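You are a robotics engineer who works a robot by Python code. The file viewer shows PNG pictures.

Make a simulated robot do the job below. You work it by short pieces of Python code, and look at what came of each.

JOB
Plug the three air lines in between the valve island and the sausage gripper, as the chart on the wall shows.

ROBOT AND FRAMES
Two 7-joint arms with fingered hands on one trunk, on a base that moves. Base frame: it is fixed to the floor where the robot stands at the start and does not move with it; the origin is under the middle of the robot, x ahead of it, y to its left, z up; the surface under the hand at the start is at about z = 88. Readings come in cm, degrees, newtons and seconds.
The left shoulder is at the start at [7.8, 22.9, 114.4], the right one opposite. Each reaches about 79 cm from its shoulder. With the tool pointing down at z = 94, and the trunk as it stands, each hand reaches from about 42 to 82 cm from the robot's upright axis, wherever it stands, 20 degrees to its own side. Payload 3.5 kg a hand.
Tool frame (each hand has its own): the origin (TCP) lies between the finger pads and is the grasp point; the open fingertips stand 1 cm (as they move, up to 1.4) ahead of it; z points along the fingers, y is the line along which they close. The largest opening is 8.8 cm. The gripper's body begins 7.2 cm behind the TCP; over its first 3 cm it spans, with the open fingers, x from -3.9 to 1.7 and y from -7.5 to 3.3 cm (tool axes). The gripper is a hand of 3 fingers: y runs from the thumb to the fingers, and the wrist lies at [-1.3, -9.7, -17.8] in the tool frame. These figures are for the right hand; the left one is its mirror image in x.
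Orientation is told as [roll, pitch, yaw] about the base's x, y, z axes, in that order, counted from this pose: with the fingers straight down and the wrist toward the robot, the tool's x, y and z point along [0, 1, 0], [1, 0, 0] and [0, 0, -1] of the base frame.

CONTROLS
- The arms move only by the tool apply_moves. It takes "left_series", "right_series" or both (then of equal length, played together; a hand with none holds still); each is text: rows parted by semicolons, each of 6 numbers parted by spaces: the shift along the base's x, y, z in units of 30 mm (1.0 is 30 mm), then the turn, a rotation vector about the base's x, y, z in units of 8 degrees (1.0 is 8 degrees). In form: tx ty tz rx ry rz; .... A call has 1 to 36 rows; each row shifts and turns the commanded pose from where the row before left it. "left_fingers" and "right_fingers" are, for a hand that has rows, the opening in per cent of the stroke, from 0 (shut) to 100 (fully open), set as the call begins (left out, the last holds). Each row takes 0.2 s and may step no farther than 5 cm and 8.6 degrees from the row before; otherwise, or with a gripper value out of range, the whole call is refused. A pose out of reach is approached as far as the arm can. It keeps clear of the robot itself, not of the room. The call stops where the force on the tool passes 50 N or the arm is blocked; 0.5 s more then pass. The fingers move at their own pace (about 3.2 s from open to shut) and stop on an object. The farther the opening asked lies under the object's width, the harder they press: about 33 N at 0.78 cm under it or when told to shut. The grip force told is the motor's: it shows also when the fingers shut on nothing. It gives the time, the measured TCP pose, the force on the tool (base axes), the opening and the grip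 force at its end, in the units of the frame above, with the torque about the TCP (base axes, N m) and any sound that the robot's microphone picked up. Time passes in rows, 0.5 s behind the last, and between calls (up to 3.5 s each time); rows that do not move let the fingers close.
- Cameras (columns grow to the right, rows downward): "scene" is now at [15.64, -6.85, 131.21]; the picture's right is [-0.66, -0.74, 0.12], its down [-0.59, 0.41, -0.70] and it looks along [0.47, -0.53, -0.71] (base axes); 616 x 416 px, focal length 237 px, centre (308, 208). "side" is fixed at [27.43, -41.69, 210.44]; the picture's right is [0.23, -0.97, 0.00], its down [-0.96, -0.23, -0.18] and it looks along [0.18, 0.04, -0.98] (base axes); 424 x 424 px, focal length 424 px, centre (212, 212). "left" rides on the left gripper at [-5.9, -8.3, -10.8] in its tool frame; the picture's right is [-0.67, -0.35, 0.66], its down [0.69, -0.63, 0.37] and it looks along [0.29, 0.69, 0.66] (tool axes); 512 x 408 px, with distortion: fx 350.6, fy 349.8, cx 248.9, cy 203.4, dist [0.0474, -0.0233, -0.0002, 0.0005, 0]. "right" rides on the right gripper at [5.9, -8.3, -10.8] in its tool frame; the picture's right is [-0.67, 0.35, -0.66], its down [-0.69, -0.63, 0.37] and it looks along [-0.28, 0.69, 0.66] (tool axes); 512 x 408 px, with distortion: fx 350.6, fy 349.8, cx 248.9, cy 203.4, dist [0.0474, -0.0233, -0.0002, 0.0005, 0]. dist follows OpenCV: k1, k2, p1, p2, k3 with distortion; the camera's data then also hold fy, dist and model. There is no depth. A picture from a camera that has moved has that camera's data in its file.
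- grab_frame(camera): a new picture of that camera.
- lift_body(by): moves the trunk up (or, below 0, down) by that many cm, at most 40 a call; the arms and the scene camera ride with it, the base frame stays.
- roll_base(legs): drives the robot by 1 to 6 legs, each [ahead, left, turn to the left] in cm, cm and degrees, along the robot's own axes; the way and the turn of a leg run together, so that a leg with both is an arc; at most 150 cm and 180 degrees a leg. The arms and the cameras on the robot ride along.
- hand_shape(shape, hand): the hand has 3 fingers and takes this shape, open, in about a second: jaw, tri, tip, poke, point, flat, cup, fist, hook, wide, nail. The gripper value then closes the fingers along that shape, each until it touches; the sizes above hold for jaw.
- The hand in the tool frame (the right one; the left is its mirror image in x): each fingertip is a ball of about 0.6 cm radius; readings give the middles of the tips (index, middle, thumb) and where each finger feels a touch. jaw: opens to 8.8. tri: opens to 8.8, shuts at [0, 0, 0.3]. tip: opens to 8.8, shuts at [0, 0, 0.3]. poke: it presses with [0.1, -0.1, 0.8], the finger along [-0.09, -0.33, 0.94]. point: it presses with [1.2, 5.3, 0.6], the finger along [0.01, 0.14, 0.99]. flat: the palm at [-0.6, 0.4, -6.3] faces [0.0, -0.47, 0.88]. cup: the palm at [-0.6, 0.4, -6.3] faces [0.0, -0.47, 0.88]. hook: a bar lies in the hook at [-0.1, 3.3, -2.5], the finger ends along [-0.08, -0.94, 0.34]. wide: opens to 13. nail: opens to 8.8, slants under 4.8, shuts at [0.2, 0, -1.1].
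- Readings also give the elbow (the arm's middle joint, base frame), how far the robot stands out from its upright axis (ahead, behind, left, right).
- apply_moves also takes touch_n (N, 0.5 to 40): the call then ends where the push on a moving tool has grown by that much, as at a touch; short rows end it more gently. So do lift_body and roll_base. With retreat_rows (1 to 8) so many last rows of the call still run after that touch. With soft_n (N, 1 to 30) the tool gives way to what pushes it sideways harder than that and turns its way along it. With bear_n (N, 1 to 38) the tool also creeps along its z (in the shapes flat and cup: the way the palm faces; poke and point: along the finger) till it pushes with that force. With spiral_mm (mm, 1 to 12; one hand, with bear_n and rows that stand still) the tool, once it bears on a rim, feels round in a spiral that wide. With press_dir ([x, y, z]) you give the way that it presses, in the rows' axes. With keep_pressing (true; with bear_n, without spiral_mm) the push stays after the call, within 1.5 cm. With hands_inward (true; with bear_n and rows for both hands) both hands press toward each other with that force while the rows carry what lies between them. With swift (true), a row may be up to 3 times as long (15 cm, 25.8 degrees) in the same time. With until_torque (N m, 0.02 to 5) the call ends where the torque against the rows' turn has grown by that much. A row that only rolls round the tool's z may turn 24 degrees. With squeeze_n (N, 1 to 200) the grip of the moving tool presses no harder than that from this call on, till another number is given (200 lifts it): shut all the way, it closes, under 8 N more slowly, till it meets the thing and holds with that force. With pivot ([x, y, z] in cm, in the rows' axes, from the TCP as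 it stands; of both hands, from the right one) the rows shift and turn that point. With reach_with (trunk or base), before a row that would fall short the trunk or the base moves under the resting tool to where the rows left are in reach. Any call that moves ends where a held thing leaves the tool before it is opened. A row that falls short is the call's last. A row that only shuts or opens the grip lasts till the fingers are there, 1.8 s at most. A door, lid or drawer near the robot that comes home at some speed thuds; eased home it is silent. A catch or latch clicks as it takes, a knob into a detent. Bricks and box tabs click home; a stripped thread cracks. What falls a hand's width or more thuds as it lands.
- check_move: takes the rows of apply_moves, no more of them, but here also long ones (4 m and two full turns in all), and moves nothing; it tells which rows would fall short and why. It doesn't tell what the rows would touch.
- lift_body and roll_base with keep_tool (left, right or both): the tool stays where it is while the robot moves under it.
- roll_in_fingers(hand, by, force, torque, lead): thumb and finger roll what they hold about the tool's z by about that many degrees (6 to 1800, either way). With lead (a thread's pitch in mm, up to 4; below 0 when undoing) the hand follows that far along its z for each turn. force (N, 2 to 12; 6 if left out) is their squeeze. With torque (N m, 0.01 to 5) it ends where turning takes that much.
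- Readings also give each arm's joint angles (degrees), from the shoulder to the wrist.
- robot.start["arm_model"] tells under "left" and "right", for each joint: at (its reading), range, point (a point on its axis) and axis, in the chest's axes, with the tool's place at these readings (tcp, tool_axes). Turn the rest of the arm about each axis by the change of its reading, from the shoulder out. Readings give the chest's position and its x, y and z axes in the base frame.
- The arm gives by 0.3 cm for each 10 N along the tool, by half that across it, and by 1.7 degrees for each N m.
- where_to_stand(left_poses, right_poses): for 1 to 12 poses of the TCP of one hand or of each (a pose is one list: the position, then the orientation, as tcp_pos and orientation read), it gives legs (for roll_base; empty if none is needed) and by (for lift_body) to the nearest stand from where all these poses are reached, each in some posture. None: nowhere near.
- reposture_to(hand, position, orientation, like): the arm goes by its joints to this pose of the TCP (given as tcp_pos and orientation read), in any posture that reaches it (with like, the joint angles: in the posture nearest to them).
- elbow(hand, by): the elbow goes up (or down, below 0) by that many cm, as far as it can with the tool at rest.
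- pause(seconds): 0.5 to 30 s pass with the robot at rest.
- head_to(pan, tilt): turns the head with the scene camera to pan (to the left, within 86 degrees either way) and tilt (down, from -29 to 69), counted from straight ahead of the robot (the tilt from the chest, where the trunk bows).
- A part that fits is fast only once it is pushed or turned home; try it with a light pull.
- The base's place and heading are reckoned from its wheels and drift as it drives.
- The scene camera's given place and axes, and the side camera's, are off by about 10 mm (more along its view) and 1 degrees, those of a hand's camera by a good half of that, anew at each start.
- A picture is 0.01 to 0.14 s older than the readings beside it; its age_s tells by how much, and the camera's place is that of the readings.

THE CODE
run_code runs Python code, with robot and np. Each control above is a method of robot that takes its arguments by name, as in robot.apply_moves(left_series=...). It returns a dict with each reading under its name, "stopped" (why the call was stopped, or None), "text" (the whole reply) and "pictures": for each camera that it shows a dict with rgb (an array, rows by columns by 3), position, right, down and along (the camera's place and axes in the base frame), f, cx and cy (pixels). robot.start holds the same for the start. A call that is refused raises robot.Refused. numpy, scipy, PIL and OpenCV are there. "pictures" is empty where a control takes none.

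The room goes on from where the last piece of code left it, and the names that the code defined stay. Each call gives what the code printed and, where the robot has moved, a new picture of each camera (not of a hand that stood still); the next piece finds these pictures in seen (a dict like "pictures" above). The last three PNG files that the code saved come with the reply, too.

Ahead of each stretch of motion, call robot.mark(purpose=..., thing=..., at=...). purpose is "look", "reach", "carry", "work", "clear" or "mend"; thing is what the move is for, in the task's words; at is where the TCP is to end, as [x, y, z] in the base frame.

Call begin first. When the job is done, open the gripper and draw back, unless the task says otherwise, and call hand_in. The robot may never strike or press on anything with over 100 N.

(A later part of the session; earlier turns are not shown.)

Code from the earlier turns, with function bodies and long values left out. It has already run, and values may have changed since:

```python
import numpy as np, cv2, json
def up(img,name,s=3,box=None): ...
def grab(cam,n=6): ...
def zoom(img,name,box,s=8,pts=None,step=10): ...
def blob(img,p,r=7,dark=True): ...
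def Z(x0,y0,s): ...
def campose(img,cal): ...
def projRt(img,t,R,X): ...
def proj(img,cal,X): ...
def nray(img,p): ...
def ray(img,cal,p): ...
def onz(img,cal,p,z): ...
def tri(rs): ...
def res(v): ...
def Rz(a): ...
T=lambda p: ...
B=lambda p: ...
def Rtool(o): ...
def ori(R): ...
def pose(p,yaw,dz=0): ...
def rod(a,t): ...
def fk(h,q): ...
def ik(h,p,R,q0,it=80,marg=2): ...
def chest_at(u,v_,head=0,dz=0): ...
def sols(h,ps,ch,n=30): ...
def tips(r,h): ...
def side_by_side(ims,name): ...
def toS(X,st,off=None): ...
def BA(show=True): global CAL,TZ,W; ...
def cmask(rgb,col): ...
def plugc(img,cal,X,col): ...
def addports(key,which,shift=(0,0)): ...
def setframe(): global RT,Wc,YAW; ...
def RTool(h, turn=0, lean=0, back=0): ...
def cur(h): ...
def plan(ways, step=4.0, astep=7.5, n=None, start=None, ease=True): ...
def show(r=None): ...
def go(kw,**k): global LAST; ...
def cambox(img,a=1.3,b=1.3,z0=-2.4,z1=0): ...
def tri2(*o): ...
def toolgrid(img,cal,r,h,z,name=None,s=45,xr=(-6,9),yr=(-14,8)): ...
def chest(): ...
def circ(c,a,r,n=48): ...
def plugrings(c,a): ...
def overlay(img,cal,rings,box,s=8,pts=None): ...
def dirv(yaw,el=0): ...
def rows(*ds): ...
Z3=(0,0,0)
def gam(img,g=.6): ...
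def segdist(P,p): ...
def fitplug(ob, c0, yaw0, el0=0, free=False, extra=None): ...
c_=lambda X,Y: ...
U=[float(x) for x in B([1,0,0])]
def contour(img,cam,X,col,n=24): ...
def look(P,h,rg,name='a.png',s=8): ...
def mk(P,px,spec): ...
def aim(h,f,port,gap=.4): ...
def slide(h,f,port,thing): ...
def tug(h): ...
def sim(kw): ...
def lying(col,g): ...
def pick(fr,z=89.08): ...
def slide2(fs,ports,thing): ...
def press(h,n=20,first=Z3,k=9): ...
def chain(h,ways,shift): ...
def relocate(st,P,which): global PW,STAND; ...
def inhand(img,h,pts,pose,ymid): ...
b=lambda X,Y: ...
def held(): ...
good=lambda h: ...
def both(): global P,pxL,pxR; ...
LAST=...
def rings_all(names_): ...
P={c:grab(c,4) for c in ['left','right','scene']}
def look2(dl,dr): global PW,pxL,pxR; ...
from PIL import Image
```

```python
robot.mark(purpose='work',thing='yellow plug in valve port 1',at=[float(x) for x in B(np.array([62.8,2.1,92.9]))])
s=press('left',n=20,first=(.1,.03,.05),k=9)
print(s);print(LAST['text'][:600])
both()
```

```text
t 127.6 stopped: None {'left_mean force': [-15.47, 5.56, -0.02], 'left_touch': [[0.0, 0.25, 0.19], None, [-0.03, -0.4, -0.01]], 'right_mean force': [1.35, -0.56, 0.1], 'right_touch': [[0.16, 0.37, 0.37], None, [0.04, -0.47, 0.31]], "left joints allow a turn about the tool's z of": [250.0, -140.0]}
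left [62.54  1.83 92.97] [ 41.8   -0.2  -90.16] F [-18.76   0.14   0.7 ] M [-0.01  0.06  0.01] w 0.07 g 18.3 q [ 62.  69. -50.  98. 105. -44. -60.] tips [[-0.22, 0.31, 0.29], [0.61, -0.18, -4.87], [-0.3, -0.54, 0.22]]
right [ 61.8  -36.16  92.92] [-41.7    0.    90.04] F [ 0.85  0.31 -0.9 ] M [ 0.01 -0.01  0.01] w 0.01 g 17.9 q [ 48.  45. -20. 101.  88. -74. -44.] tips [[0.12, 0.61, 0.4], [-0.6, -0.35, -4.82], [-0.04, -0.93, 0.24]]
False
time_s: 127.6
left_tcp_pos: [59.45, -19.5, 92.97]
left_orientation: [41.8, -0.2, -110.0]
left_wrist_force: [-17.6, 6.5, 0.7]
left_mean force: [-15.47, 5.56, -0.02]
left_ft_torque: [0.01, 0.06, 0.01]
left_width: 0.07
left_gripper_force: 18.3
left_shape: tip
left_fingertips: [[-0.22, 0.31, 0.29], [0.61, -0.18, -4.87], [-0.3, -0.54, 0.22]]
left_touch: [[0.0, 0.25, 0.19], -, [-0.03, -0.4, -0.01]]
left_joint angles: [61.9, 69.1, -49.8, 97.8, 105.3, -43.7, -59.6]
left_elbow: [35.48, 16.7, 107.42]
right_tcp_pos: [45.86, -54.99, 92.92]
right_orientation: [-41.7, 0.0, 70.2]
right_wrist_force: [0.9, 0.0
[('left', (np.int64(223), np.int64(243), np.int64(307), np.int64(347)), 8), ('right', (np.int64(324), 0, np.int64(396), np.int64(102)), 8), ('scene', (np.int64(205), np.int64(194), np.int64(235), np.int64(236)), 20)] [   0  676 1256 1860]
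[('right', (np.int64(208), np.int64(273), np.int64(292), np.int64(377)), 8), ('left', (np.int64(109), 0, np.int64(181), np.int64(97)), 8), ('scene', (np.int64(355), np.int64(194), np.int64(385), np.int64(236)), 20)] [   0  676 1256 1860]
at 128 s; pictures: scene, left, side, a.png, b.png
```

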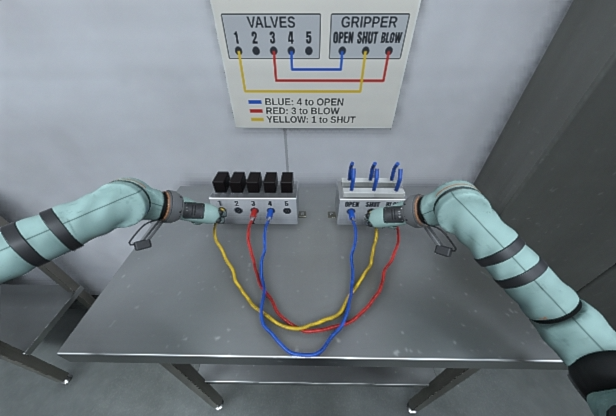

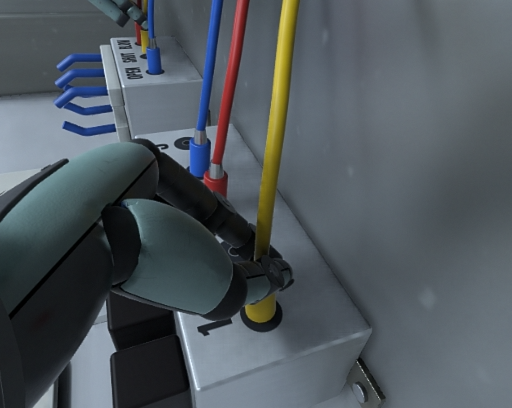

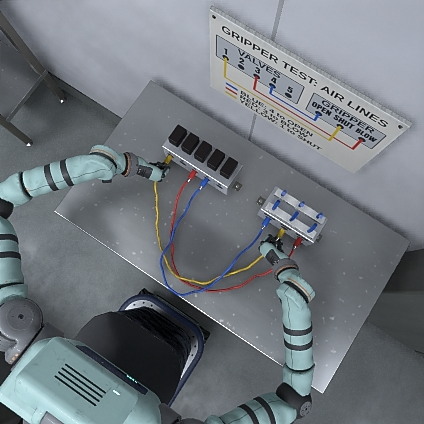

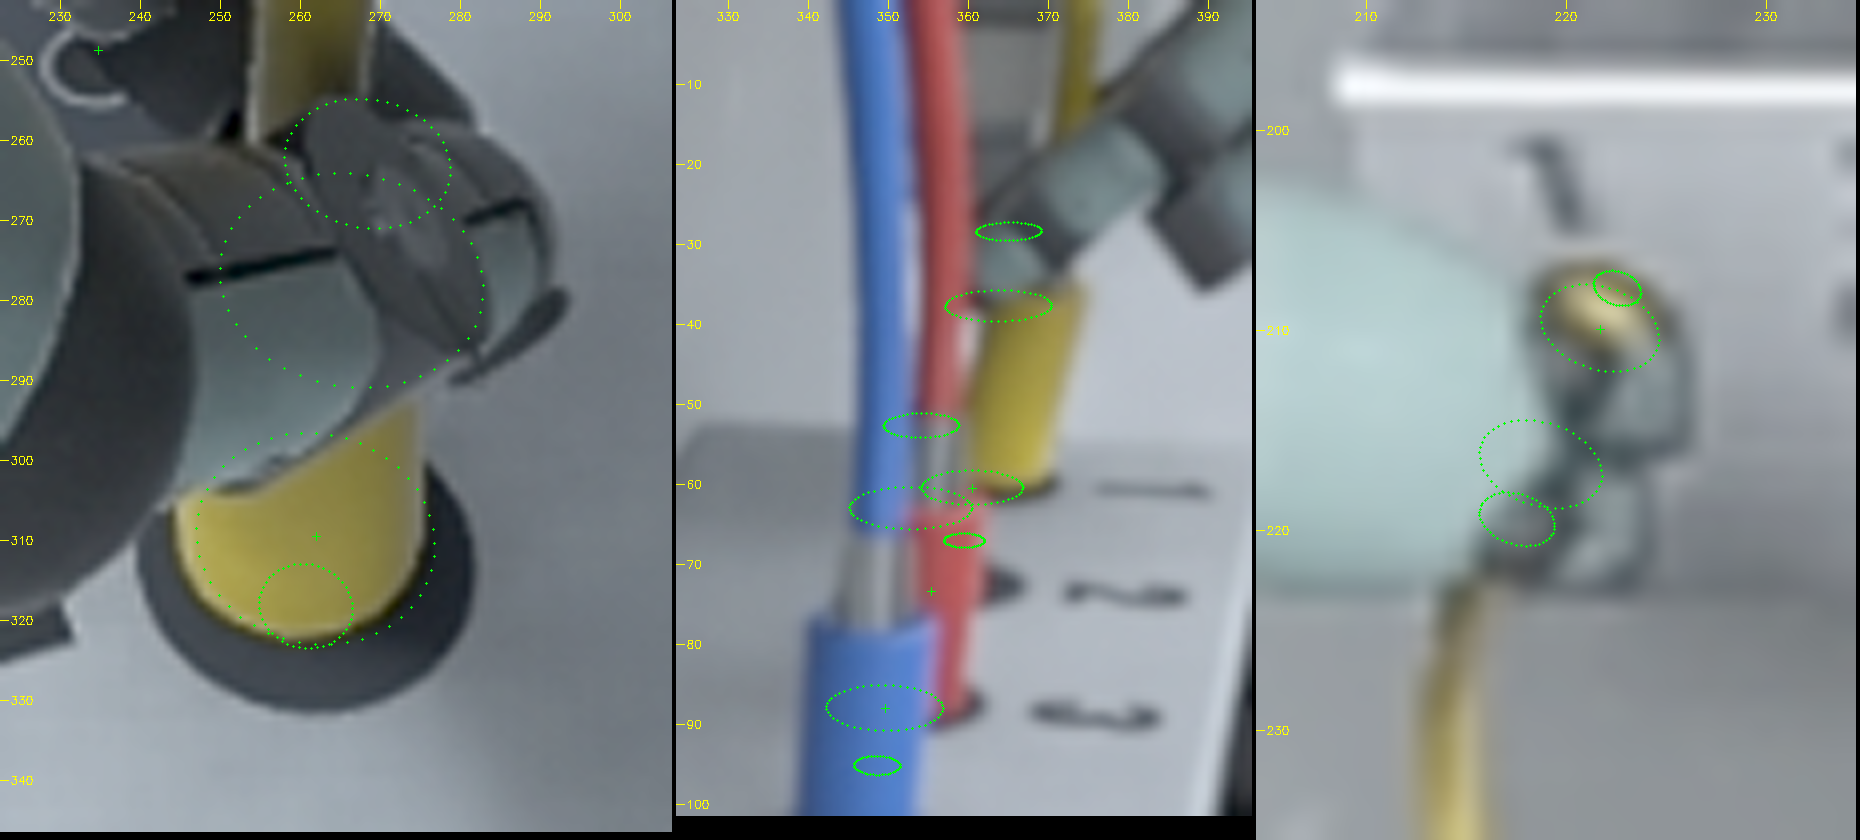

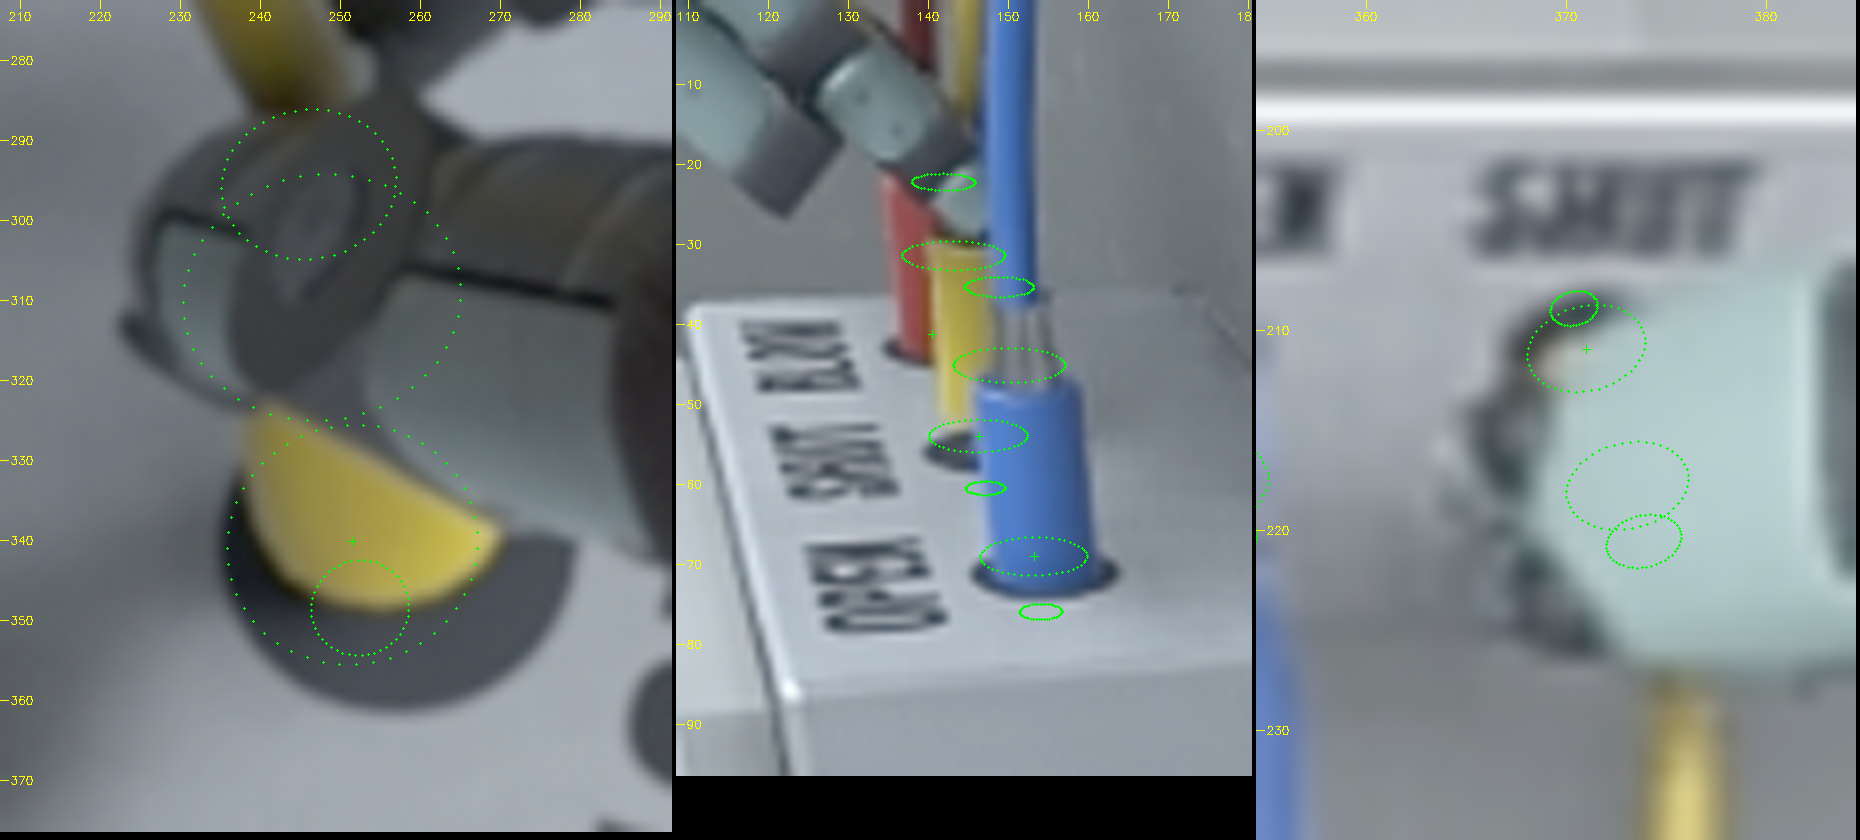

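```python
P={c:grab(c,8) for c in ['left','right','scene','side']}
side_by_side([zoom(gam(P['right']),None,(335,20,395,112),11),zoom(gam(P['left']),None,(225,245,300,337),11)],'a.png')
side_by_side([zoom(gam(P['side']),None,(145,145,215,200),14),zoom(gam(P['side']),None,(250,210,310,265),14)],'b.png')
r=P['side']['r'];print(r['time_s'] if 'time_s' in r else r)
```

```text
{'stopped': None, 'text': 'taken', 'taken': ''}
at 128 s; pictures: a.png, b.png
```

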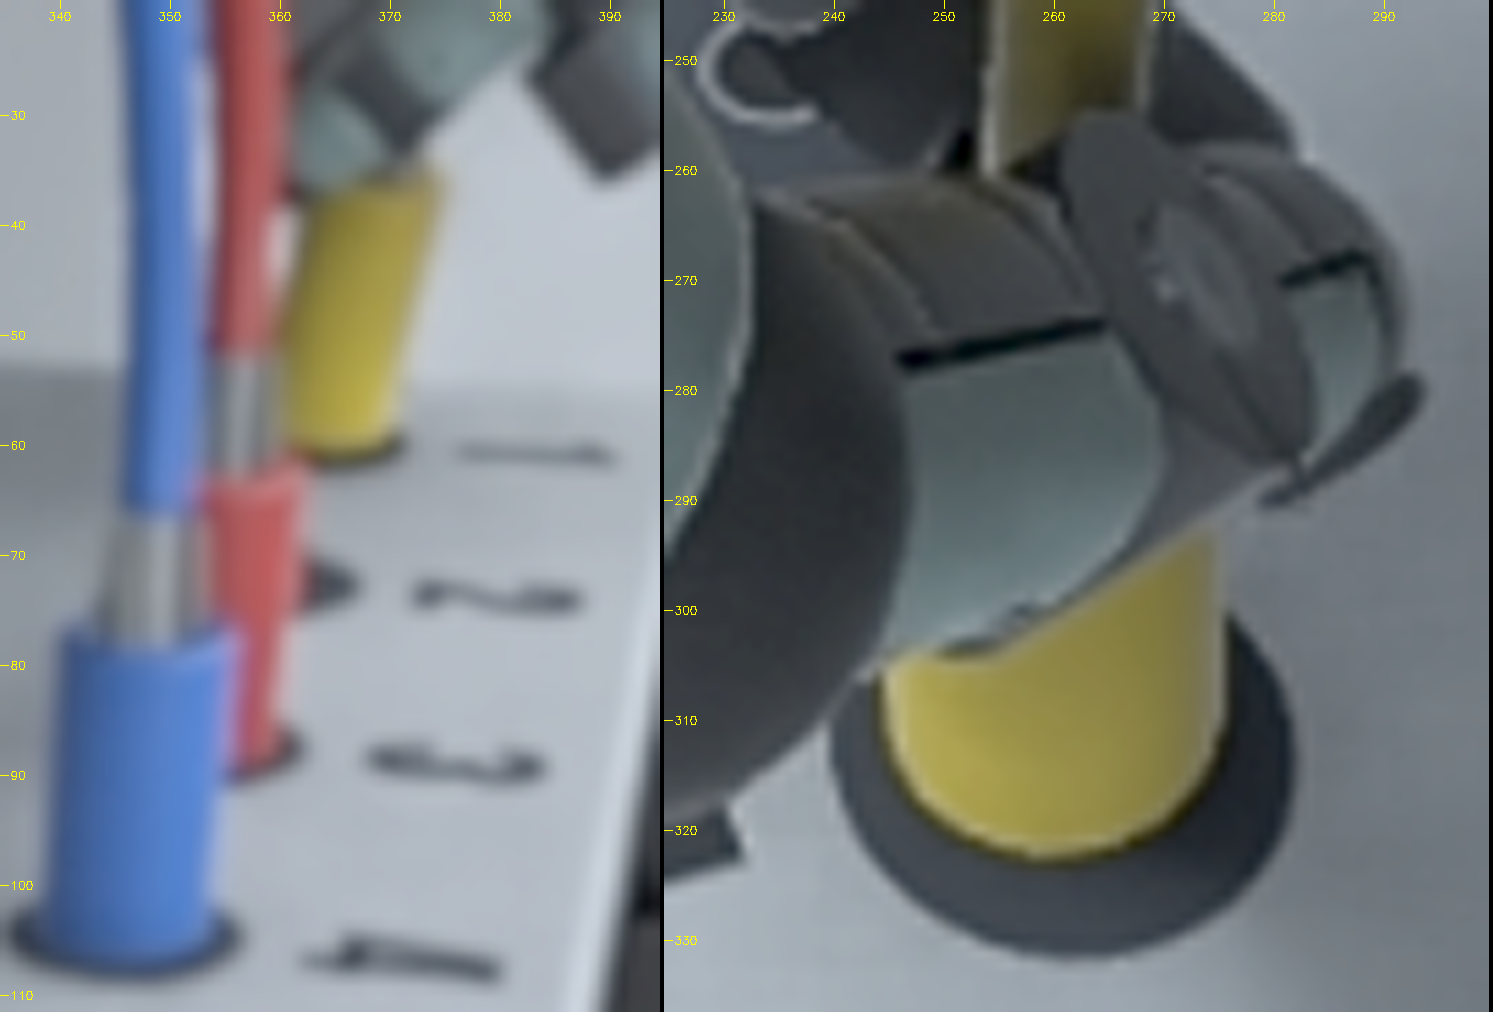

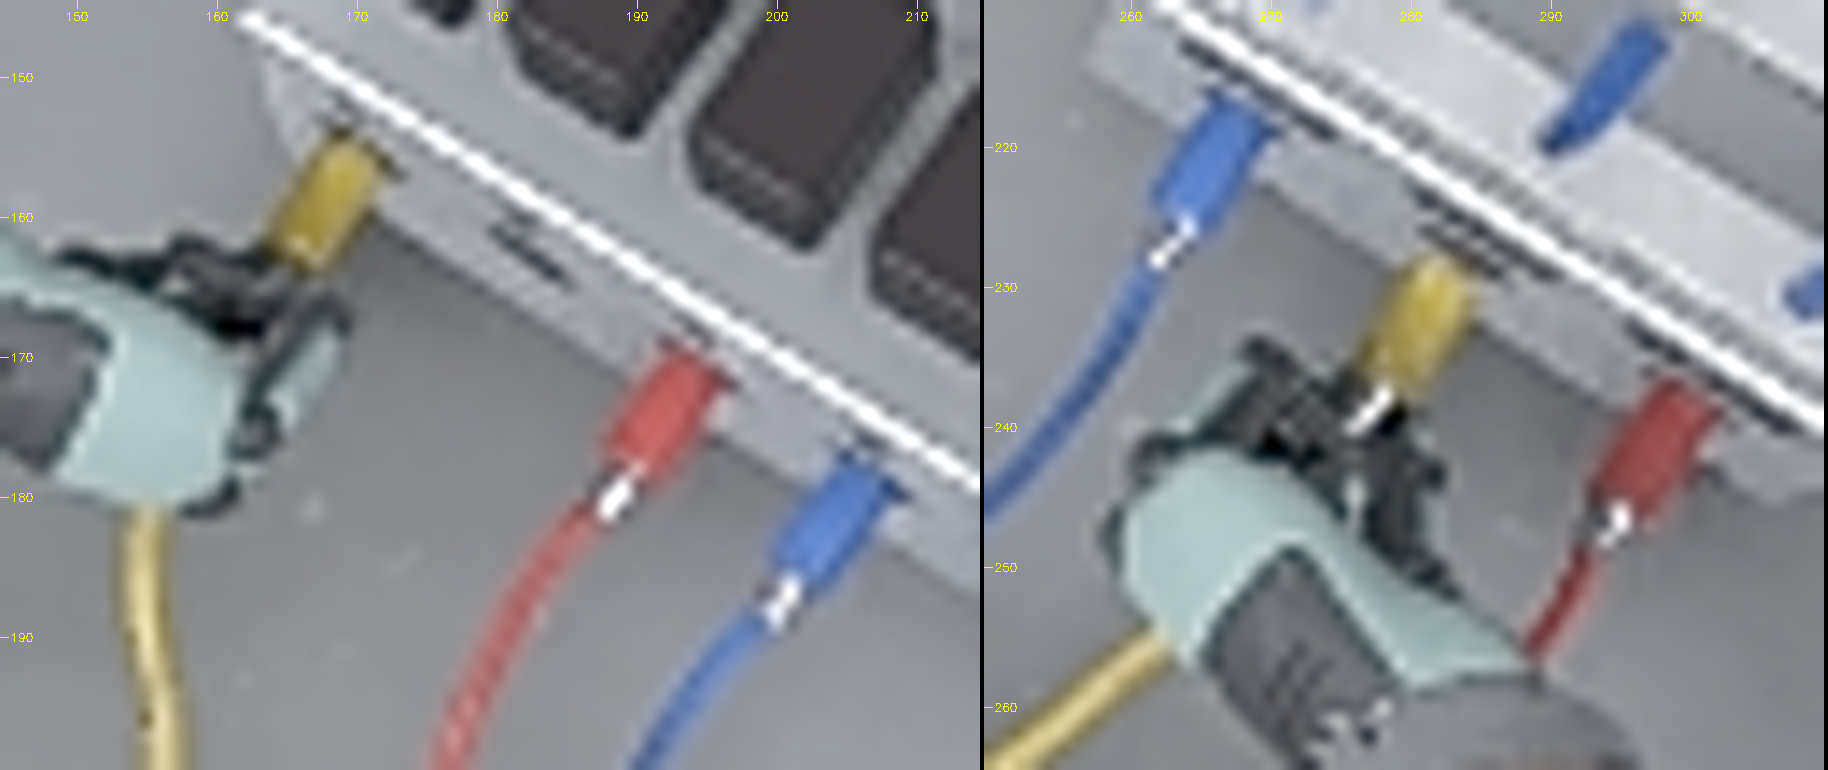

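```python
go(dict(left_series=rows(*[(0,.03,-.08)]*5,Z3,Z3,Z3)),bear_n=22,press_dir=U)
def zl():
    global P
    P={c:grab(c,5) for c in ['left','right','side']}
    side_by_side([zoom(gam(P['right']),None,(335,20,395,112),9),zoom(gam(P['left']),None,(220,245,295,337),9),zoom(gam(P['side']),None,(145,140,205,199),14)],'a.png')
zl()
```

```text
t 129.6 stopped: None {'left_mean force': [-19.07, 5.83, 0.32], 'left_touch': [[-0.07, 0.25, 0.02], None, [-0.1, -0.3, -0.23]], 'right_mean force': [1.78, -0.77, 0.21], 'right_touch': [[0.13, 0.25, 0.39], None, [-0.01, -0.45, 0.25]], "left joints allow a turn about the tool's z of": [250.0, -140.0], 'heard': 'snap'}
left [62.99  2.14 92.51] [ 42.1   -0.3  -90.16] F [-19.99   0.02  -0.4 ] M [-0.   -0.02 -0.07] w 0.07 g 18.3 q [ 62.  68. -50.  97. 105. -43. -61.] tips [[-0.21, 0.2, 0.19], [0.61, -0.18, -4.87], [-0.36, -0.4, 0.09]]
right [ 61.79 -36.16  92.92] [-41.7    0.1   90.04] F [ 1.78 -0.53 -0.3 ] M [-0.01 -0.01 -0.02] w 0.01 g 18.0 q [ 48.  45. -20. 101.  88. -74. -44.] tips [[0.12, 0.61, 0.4], [-0.6, -0.35, -4.82], [-0.04, -0.93, 0.24]]
at 130 s; pictures: scene, left, side
```

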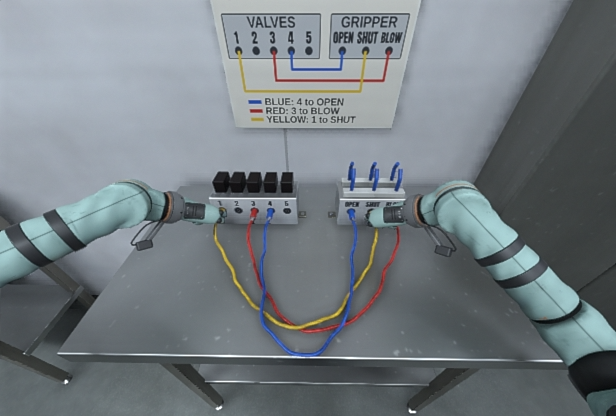

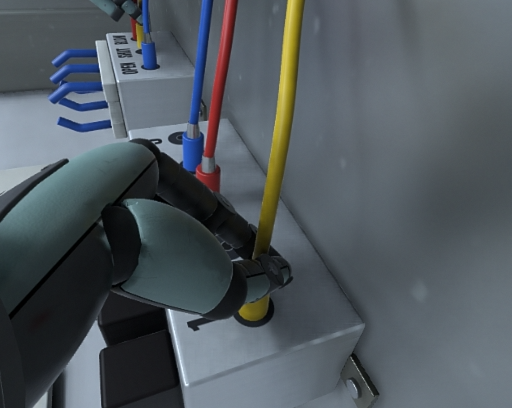

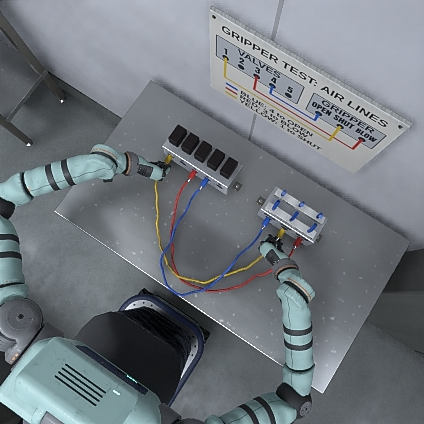

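```python
robot.mark(purpose='work',thing='light pull on yellow plug in port 1',at=[float(x) for x in B(np.array([62.6,2.1,92.5]))])
print('pull',tug('left'))
def zr():
    side_by_side([zoom(gam(P['left']),None,(112,5,182,97),9),zoom(gam(P['right']),None,(215,275,290,367),9),zoom(gam(P['side']),None,(255,205,310,264),14)],'b.png')
zl();zr()
```

```text
t 130.8 stopped: None {'left_mean force': [-0.49, 0.19, -0.04], 'left_touch': [[-0.03, 0.31, -0.23], None, [0.14, -0.19, -0.2]], 'right_mean force': [-2.38, 1.03, 0.15], 'right_touch': [[0.11, 0.37, 0.42], None, [0.02, -0.55, 0.22]], "left joints allow a turn about the tool's z of": [260.0, -140.0]}
left [62.82  2.23 92.51] [ 42.4   -0.2  -90.16] F [ 0.55 -0.33  0.  ] M [0.03 0.03 0.02] w 0.0 g 7.6 q [ 61.  70. -49.  98. 105. -43. -60.] tips [[-0.21, 0.28, 0.26], [0.61, -0.18, -4.87], [-0.23, -0.43, 0.2]]
right [ 61.87 -35.99  92.95] [-41.6    0.1   90.14] F [-3.01  0.4  -0.6 ] M [-0.03  0.03 -0.05] w 0.01 g 17.9 q [ 48.  45. -20. 102.  88. -74. -44.] tips [[0.12, 0.61, 0.4], [-0.6, -0.35, -4.82], [-0.04, -0.93, 0.24]]
pull -0.5253999774551431
at 131 s; pictures: scene, side
```

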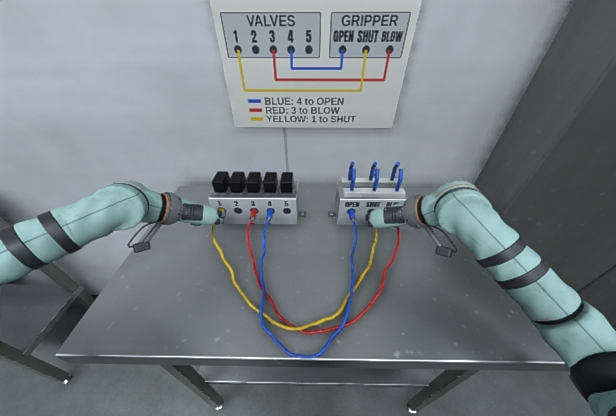

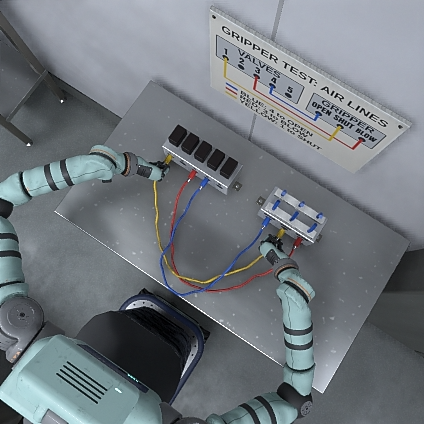

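```python
import os
print(os.getcwd(), os.listdir('.'))
zl();zr()
print([ (f,os.path.getmtime(f)) for f in ['a.png','b.png']])
```

```text
/workdir/runs/start0 ['now.json', '.link', '.new', 'a.png', '.mark', 'c.png', '.shown', 'printed.txt', 'pics', 'b.png']
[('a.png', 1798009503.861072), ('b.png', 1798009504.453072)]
at 131 s; pictures: none, as the robot has not moved
```

View /workdir/runs/start0/a.png

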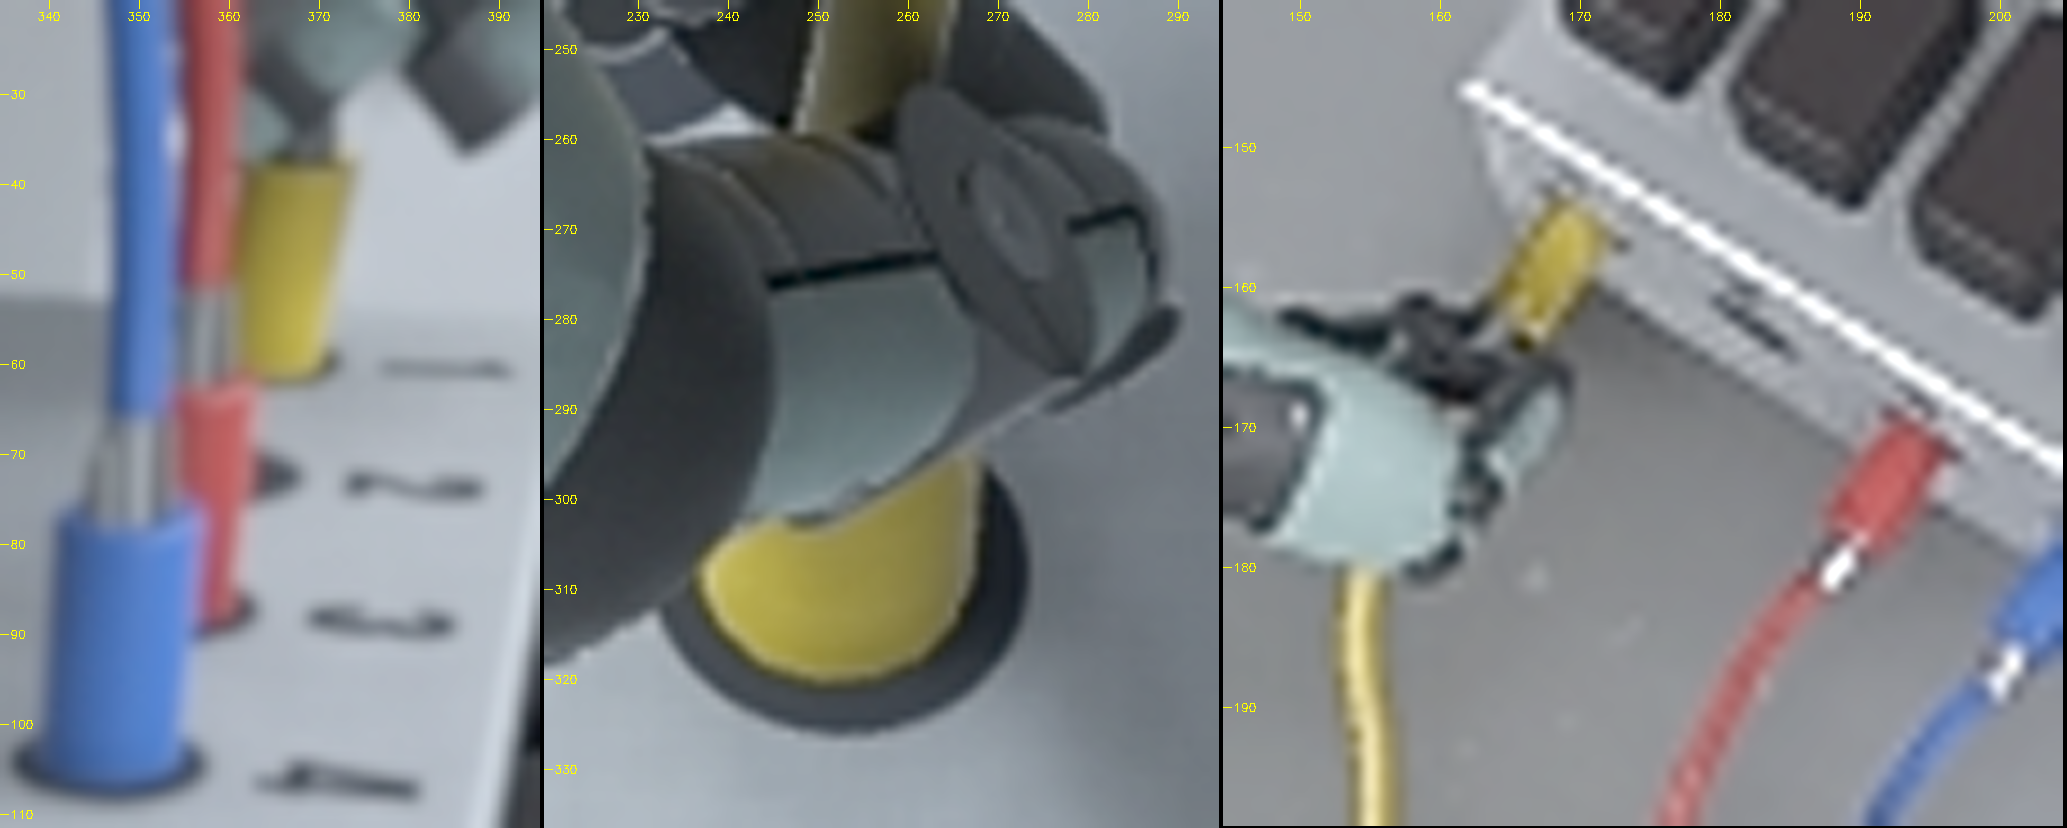

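View /workdir/runs/start0/b.png

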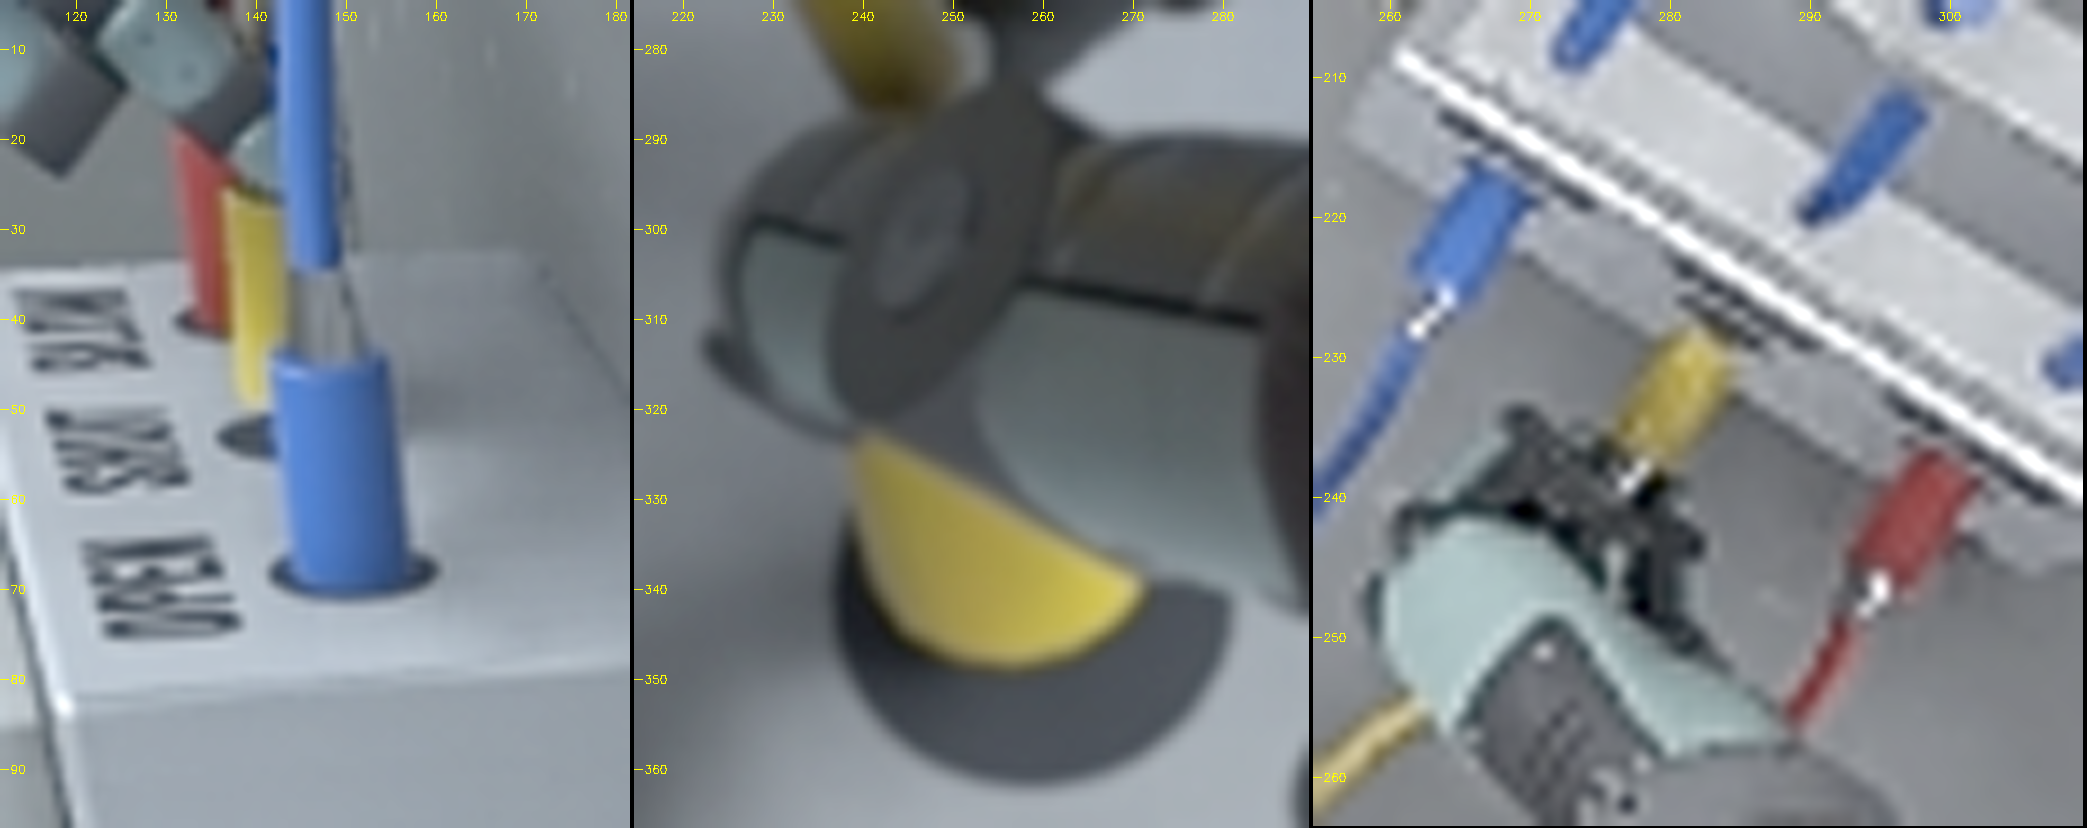

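```python
go(dict(left_series=rows((-.15,0,0),(-.15,0,0),Z3,Z3)))
print('pull',T(LAST['left_mean force']))
zl()
Image.open('a.png').save('c.png')
```

```text
t 132.7 stopped: None {'left_mean force': [0.41, 0.43, -0.27], 'right_mean force': [-2.34, 0.76, -0.04], 'right_touch': [[0.09, 0.26, 0.38], None, [-0.05, -0.48, 0.32]], "left joints allow a turn about the tool's z of": [260.0, -140.0]}
left [62.51  2.27 92.73] [ 42.4   -0.2  -90.16] F [-1.14 -0.09  0.7 ] M [-0.01 -0.03 -0.02] w 0.0 g 8.0 q [ 61.  70. -49.  99. 104. -42. -60.] tips [[-0.25, 0.19, 0.12], [0.61, -0.18, -4.87], [0.07, -0.38, 0.19]]
right [ 61.87 -35.97  92.95] [-41.6    0.1   90.04] F [-1.77 -0.11 -0.3 ] M [-0.03  0.03 -0.02] w 0.01 g 18.2 q [ 48.  45. -20. 102.  88. -74. -44.] tips [[0.12, 0.61, 0.4], [-0.6, -0.35, -4.82], [-0.04, -0.93, 0.24]]
pull [ 0.24  0.54 -0.27]
at 133 s; pictures: scene, side
```

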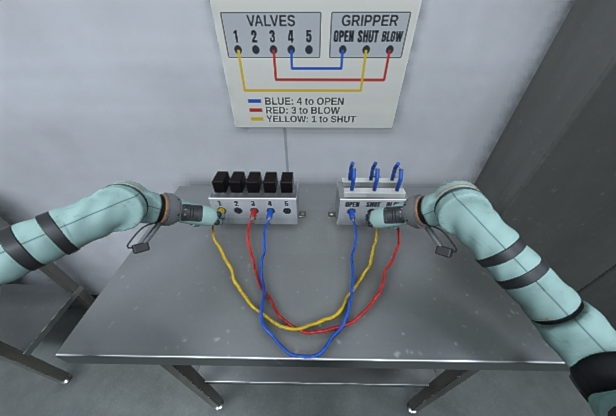

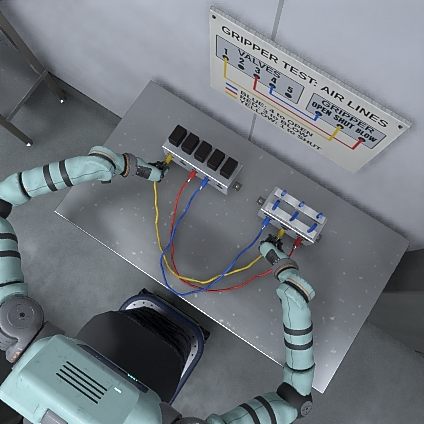

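```python
robot.mark(purpose='work',thing='yellow plug in gripper port SHUT',at=[float(x) for x in B(np.array([62.8,-36.3,93.0]))])
go(dict(right_series=rows(*[(0,-.1,.04)]*3,*[Z3]*7)),bear_n=20,press_dir=U)
zl();zr()
for n in ['a.png','b.png']: Image.open(n).copy().save(n)
```

```text
t 134.9 stopped: None {'left_mean force': [0.3, 0.1, -0.22], 'right_mean force': [-12.07, 6.37, -0.35], 'right_touch': [[0.06, 0.33, 0.36], None, [0.1, -0.41, 0.28]], "right joints allow a turn about the tool's z of": [100.0, -260.0], 'heard': 'snap'}
left [62.42  2.21 92.77] [ 42.4   -0.3  -90.16] F [-0.64  0.3   0.2 ] M [0.02 0.02 0.  ] w 0.0 g 7.9 q [ 61.  70. -49.  99. 104. -43. -60.] tips [[-0.25, 0.19, 0.12], [0.61, -0.18, -4.87], [0.07, -0.38, 0.19]]
right [ 62.68 -36.24  93.12] [-41.7    0.1   90.34] F [-17.67   2.13   0.4 ] M [0.   0.08 0.04] w 0.01 g 17.8 q [ 49.  45. -20.  99.  89. -74. -46.] tips [[0.12, 0.61, 0.4], [-0.6, -0.35, -4.82], [0.21, -0.86, 0.36]]
at 135 s; pictures: scene, right, side
```

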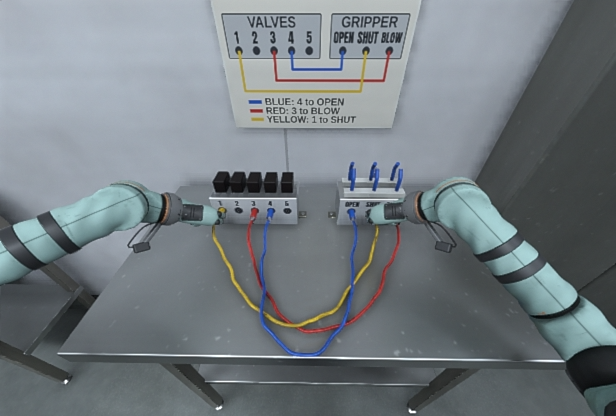

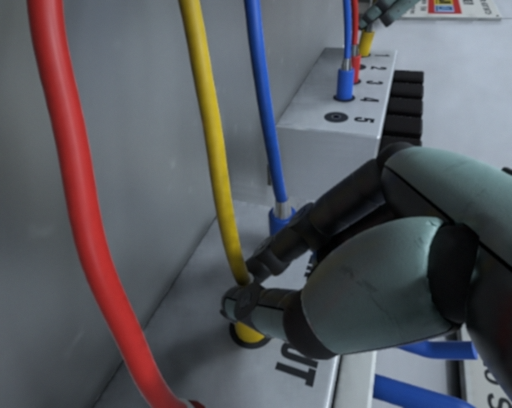

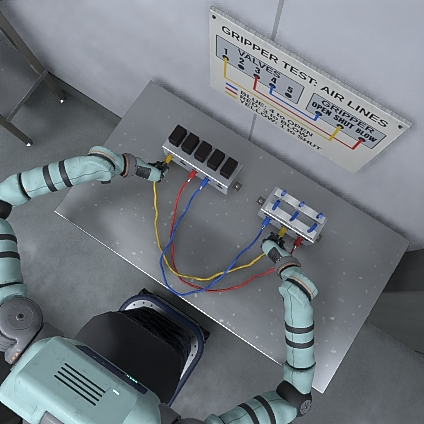

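```python
robot.mark(purpose='work',thing='light pull on the yellow plugs',at=[float(x) for x in B(np.array([62.4,-36.25,93.0]))])
go(dict(right_series=rows(*[(-.31,.02,-.02)]*3,*[Z3]*4),left_series=rows(*[Z3]*4,*[(.48,-.03,.12)]*3)),left_fingers=27)
zl();zr()
Image.open('a.png').save('d1.png');Image.open('b.png').save('d2.png')
```

```text
t 137.3 stopped: None {'right_touch': [[0.02, 0.29, 0.46], None, [0.01, -0.6, 0.3]], "left joints allow a turn about the tool's z of": [250.0, -140.0], "right joints allow a turn about the tool's z of": [100.0, -260.0]}
left [63.93  2.02 92.94] [ 42.3   -0.2  -90.06] F [-0.18  0.79  1.2 ] M [ 0.02 -0.02  0.02] w 2.15 g 0.0 q [ 62.  68. -49.  96. 106. -44. -61.] tips [[-0.07, 1.83, 0.37], [0.7, -0.27, -4.03], [-0.01, -1.85, 0.31]]
right [ 62.45 -36.4   93.08] [-42.     0.    90.14] F [2.69 2.56 0.8 ] M [ 0.   -0.03  0.03] w 0.01 g 18.0 q [ 48.  45. -20. 101.  88. -74. -45.] tips [[0.12, 0.61, 0.4], [-0.6, -0.35, -4.82], [-0.06, -0.88, 0.3]]
at 137 s; pictures: scene, left, side
```

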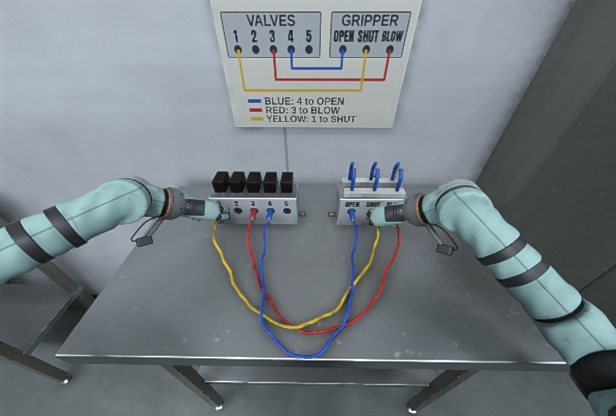

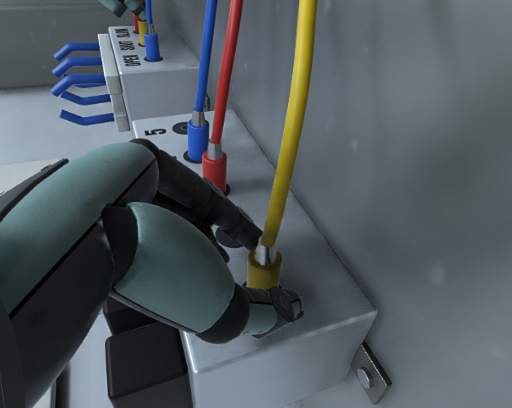

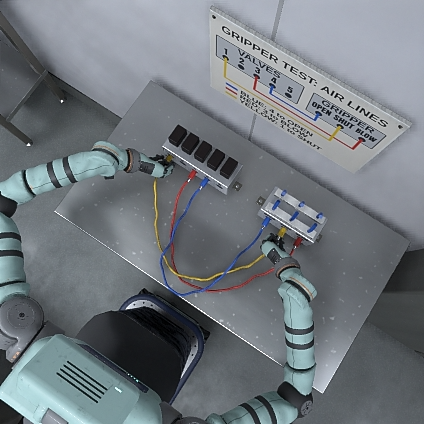

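```python
go(dict(left_series=rows((0,.05,.25),Z3,Z3,Z3,Z3)),left_fingers=0,squeeze_n=15)
print(LAST.get('left_touch'),LAST['left_width'])
if LAST['left_width']>0.6:
    go(dict(left_series=rows((-.2,0,0),(-.18,0,0),Z3,Z3,Z3),right_series=rows((-.1,.05,0),(-.12,0,0),Z3,Z3,Z3)))
    print('pull',T(LAST['left_mean force']),T(LAST['right_mean force']))
zl();zr()
```

```text
t 138.8 stopped: None {'left_mean force': [-0.52, -0.52, 0.03], 'left_touch': [[-0.02, 0.74, 0.43], None, [0.04, -0.68, 0.21]], 'right_mean force': [2.74, 0.78, 0.33], 'right_touch': [[0.02, 0.3, 0.46], None, [0.06, -0.54, 0.27]], "left joints allow a turn about the tool's z of": [250.0, -140.0]}
left [63.95  2.19 93.17] [ 42.3   -0.2  -90.16] F [ 0.04 -1.58 -0.1 ] M [ 0.02 -0.    0.  ] w 0.6 g 6.8 q [ 62.  68. -49.  96. 106. -44. -61.] tips [[-0.14, 1.02, 0.4], [0.72, -0.29, -4.57], [0.0, -1.12, 0.18]]
right [ 62.45 -36.41  93.08] [-42.     0.    90.14] F [2.18 1.32 0.3 ] M [0.02 0.02 0.02] w 0.01 g 18.0 q [ 48.  45. -20. 101.  88. -74. -45.] tips [[0.12, 0.61, 0.4], [-0.6, -0.35, -4.82], [-0.06, -0.88, 0.3]]
[[-0.02, 0.74, 0.43], None, [0.04, -0.68, 0.21]] 0.6
at 139 s; pictures: scene, left, side
```

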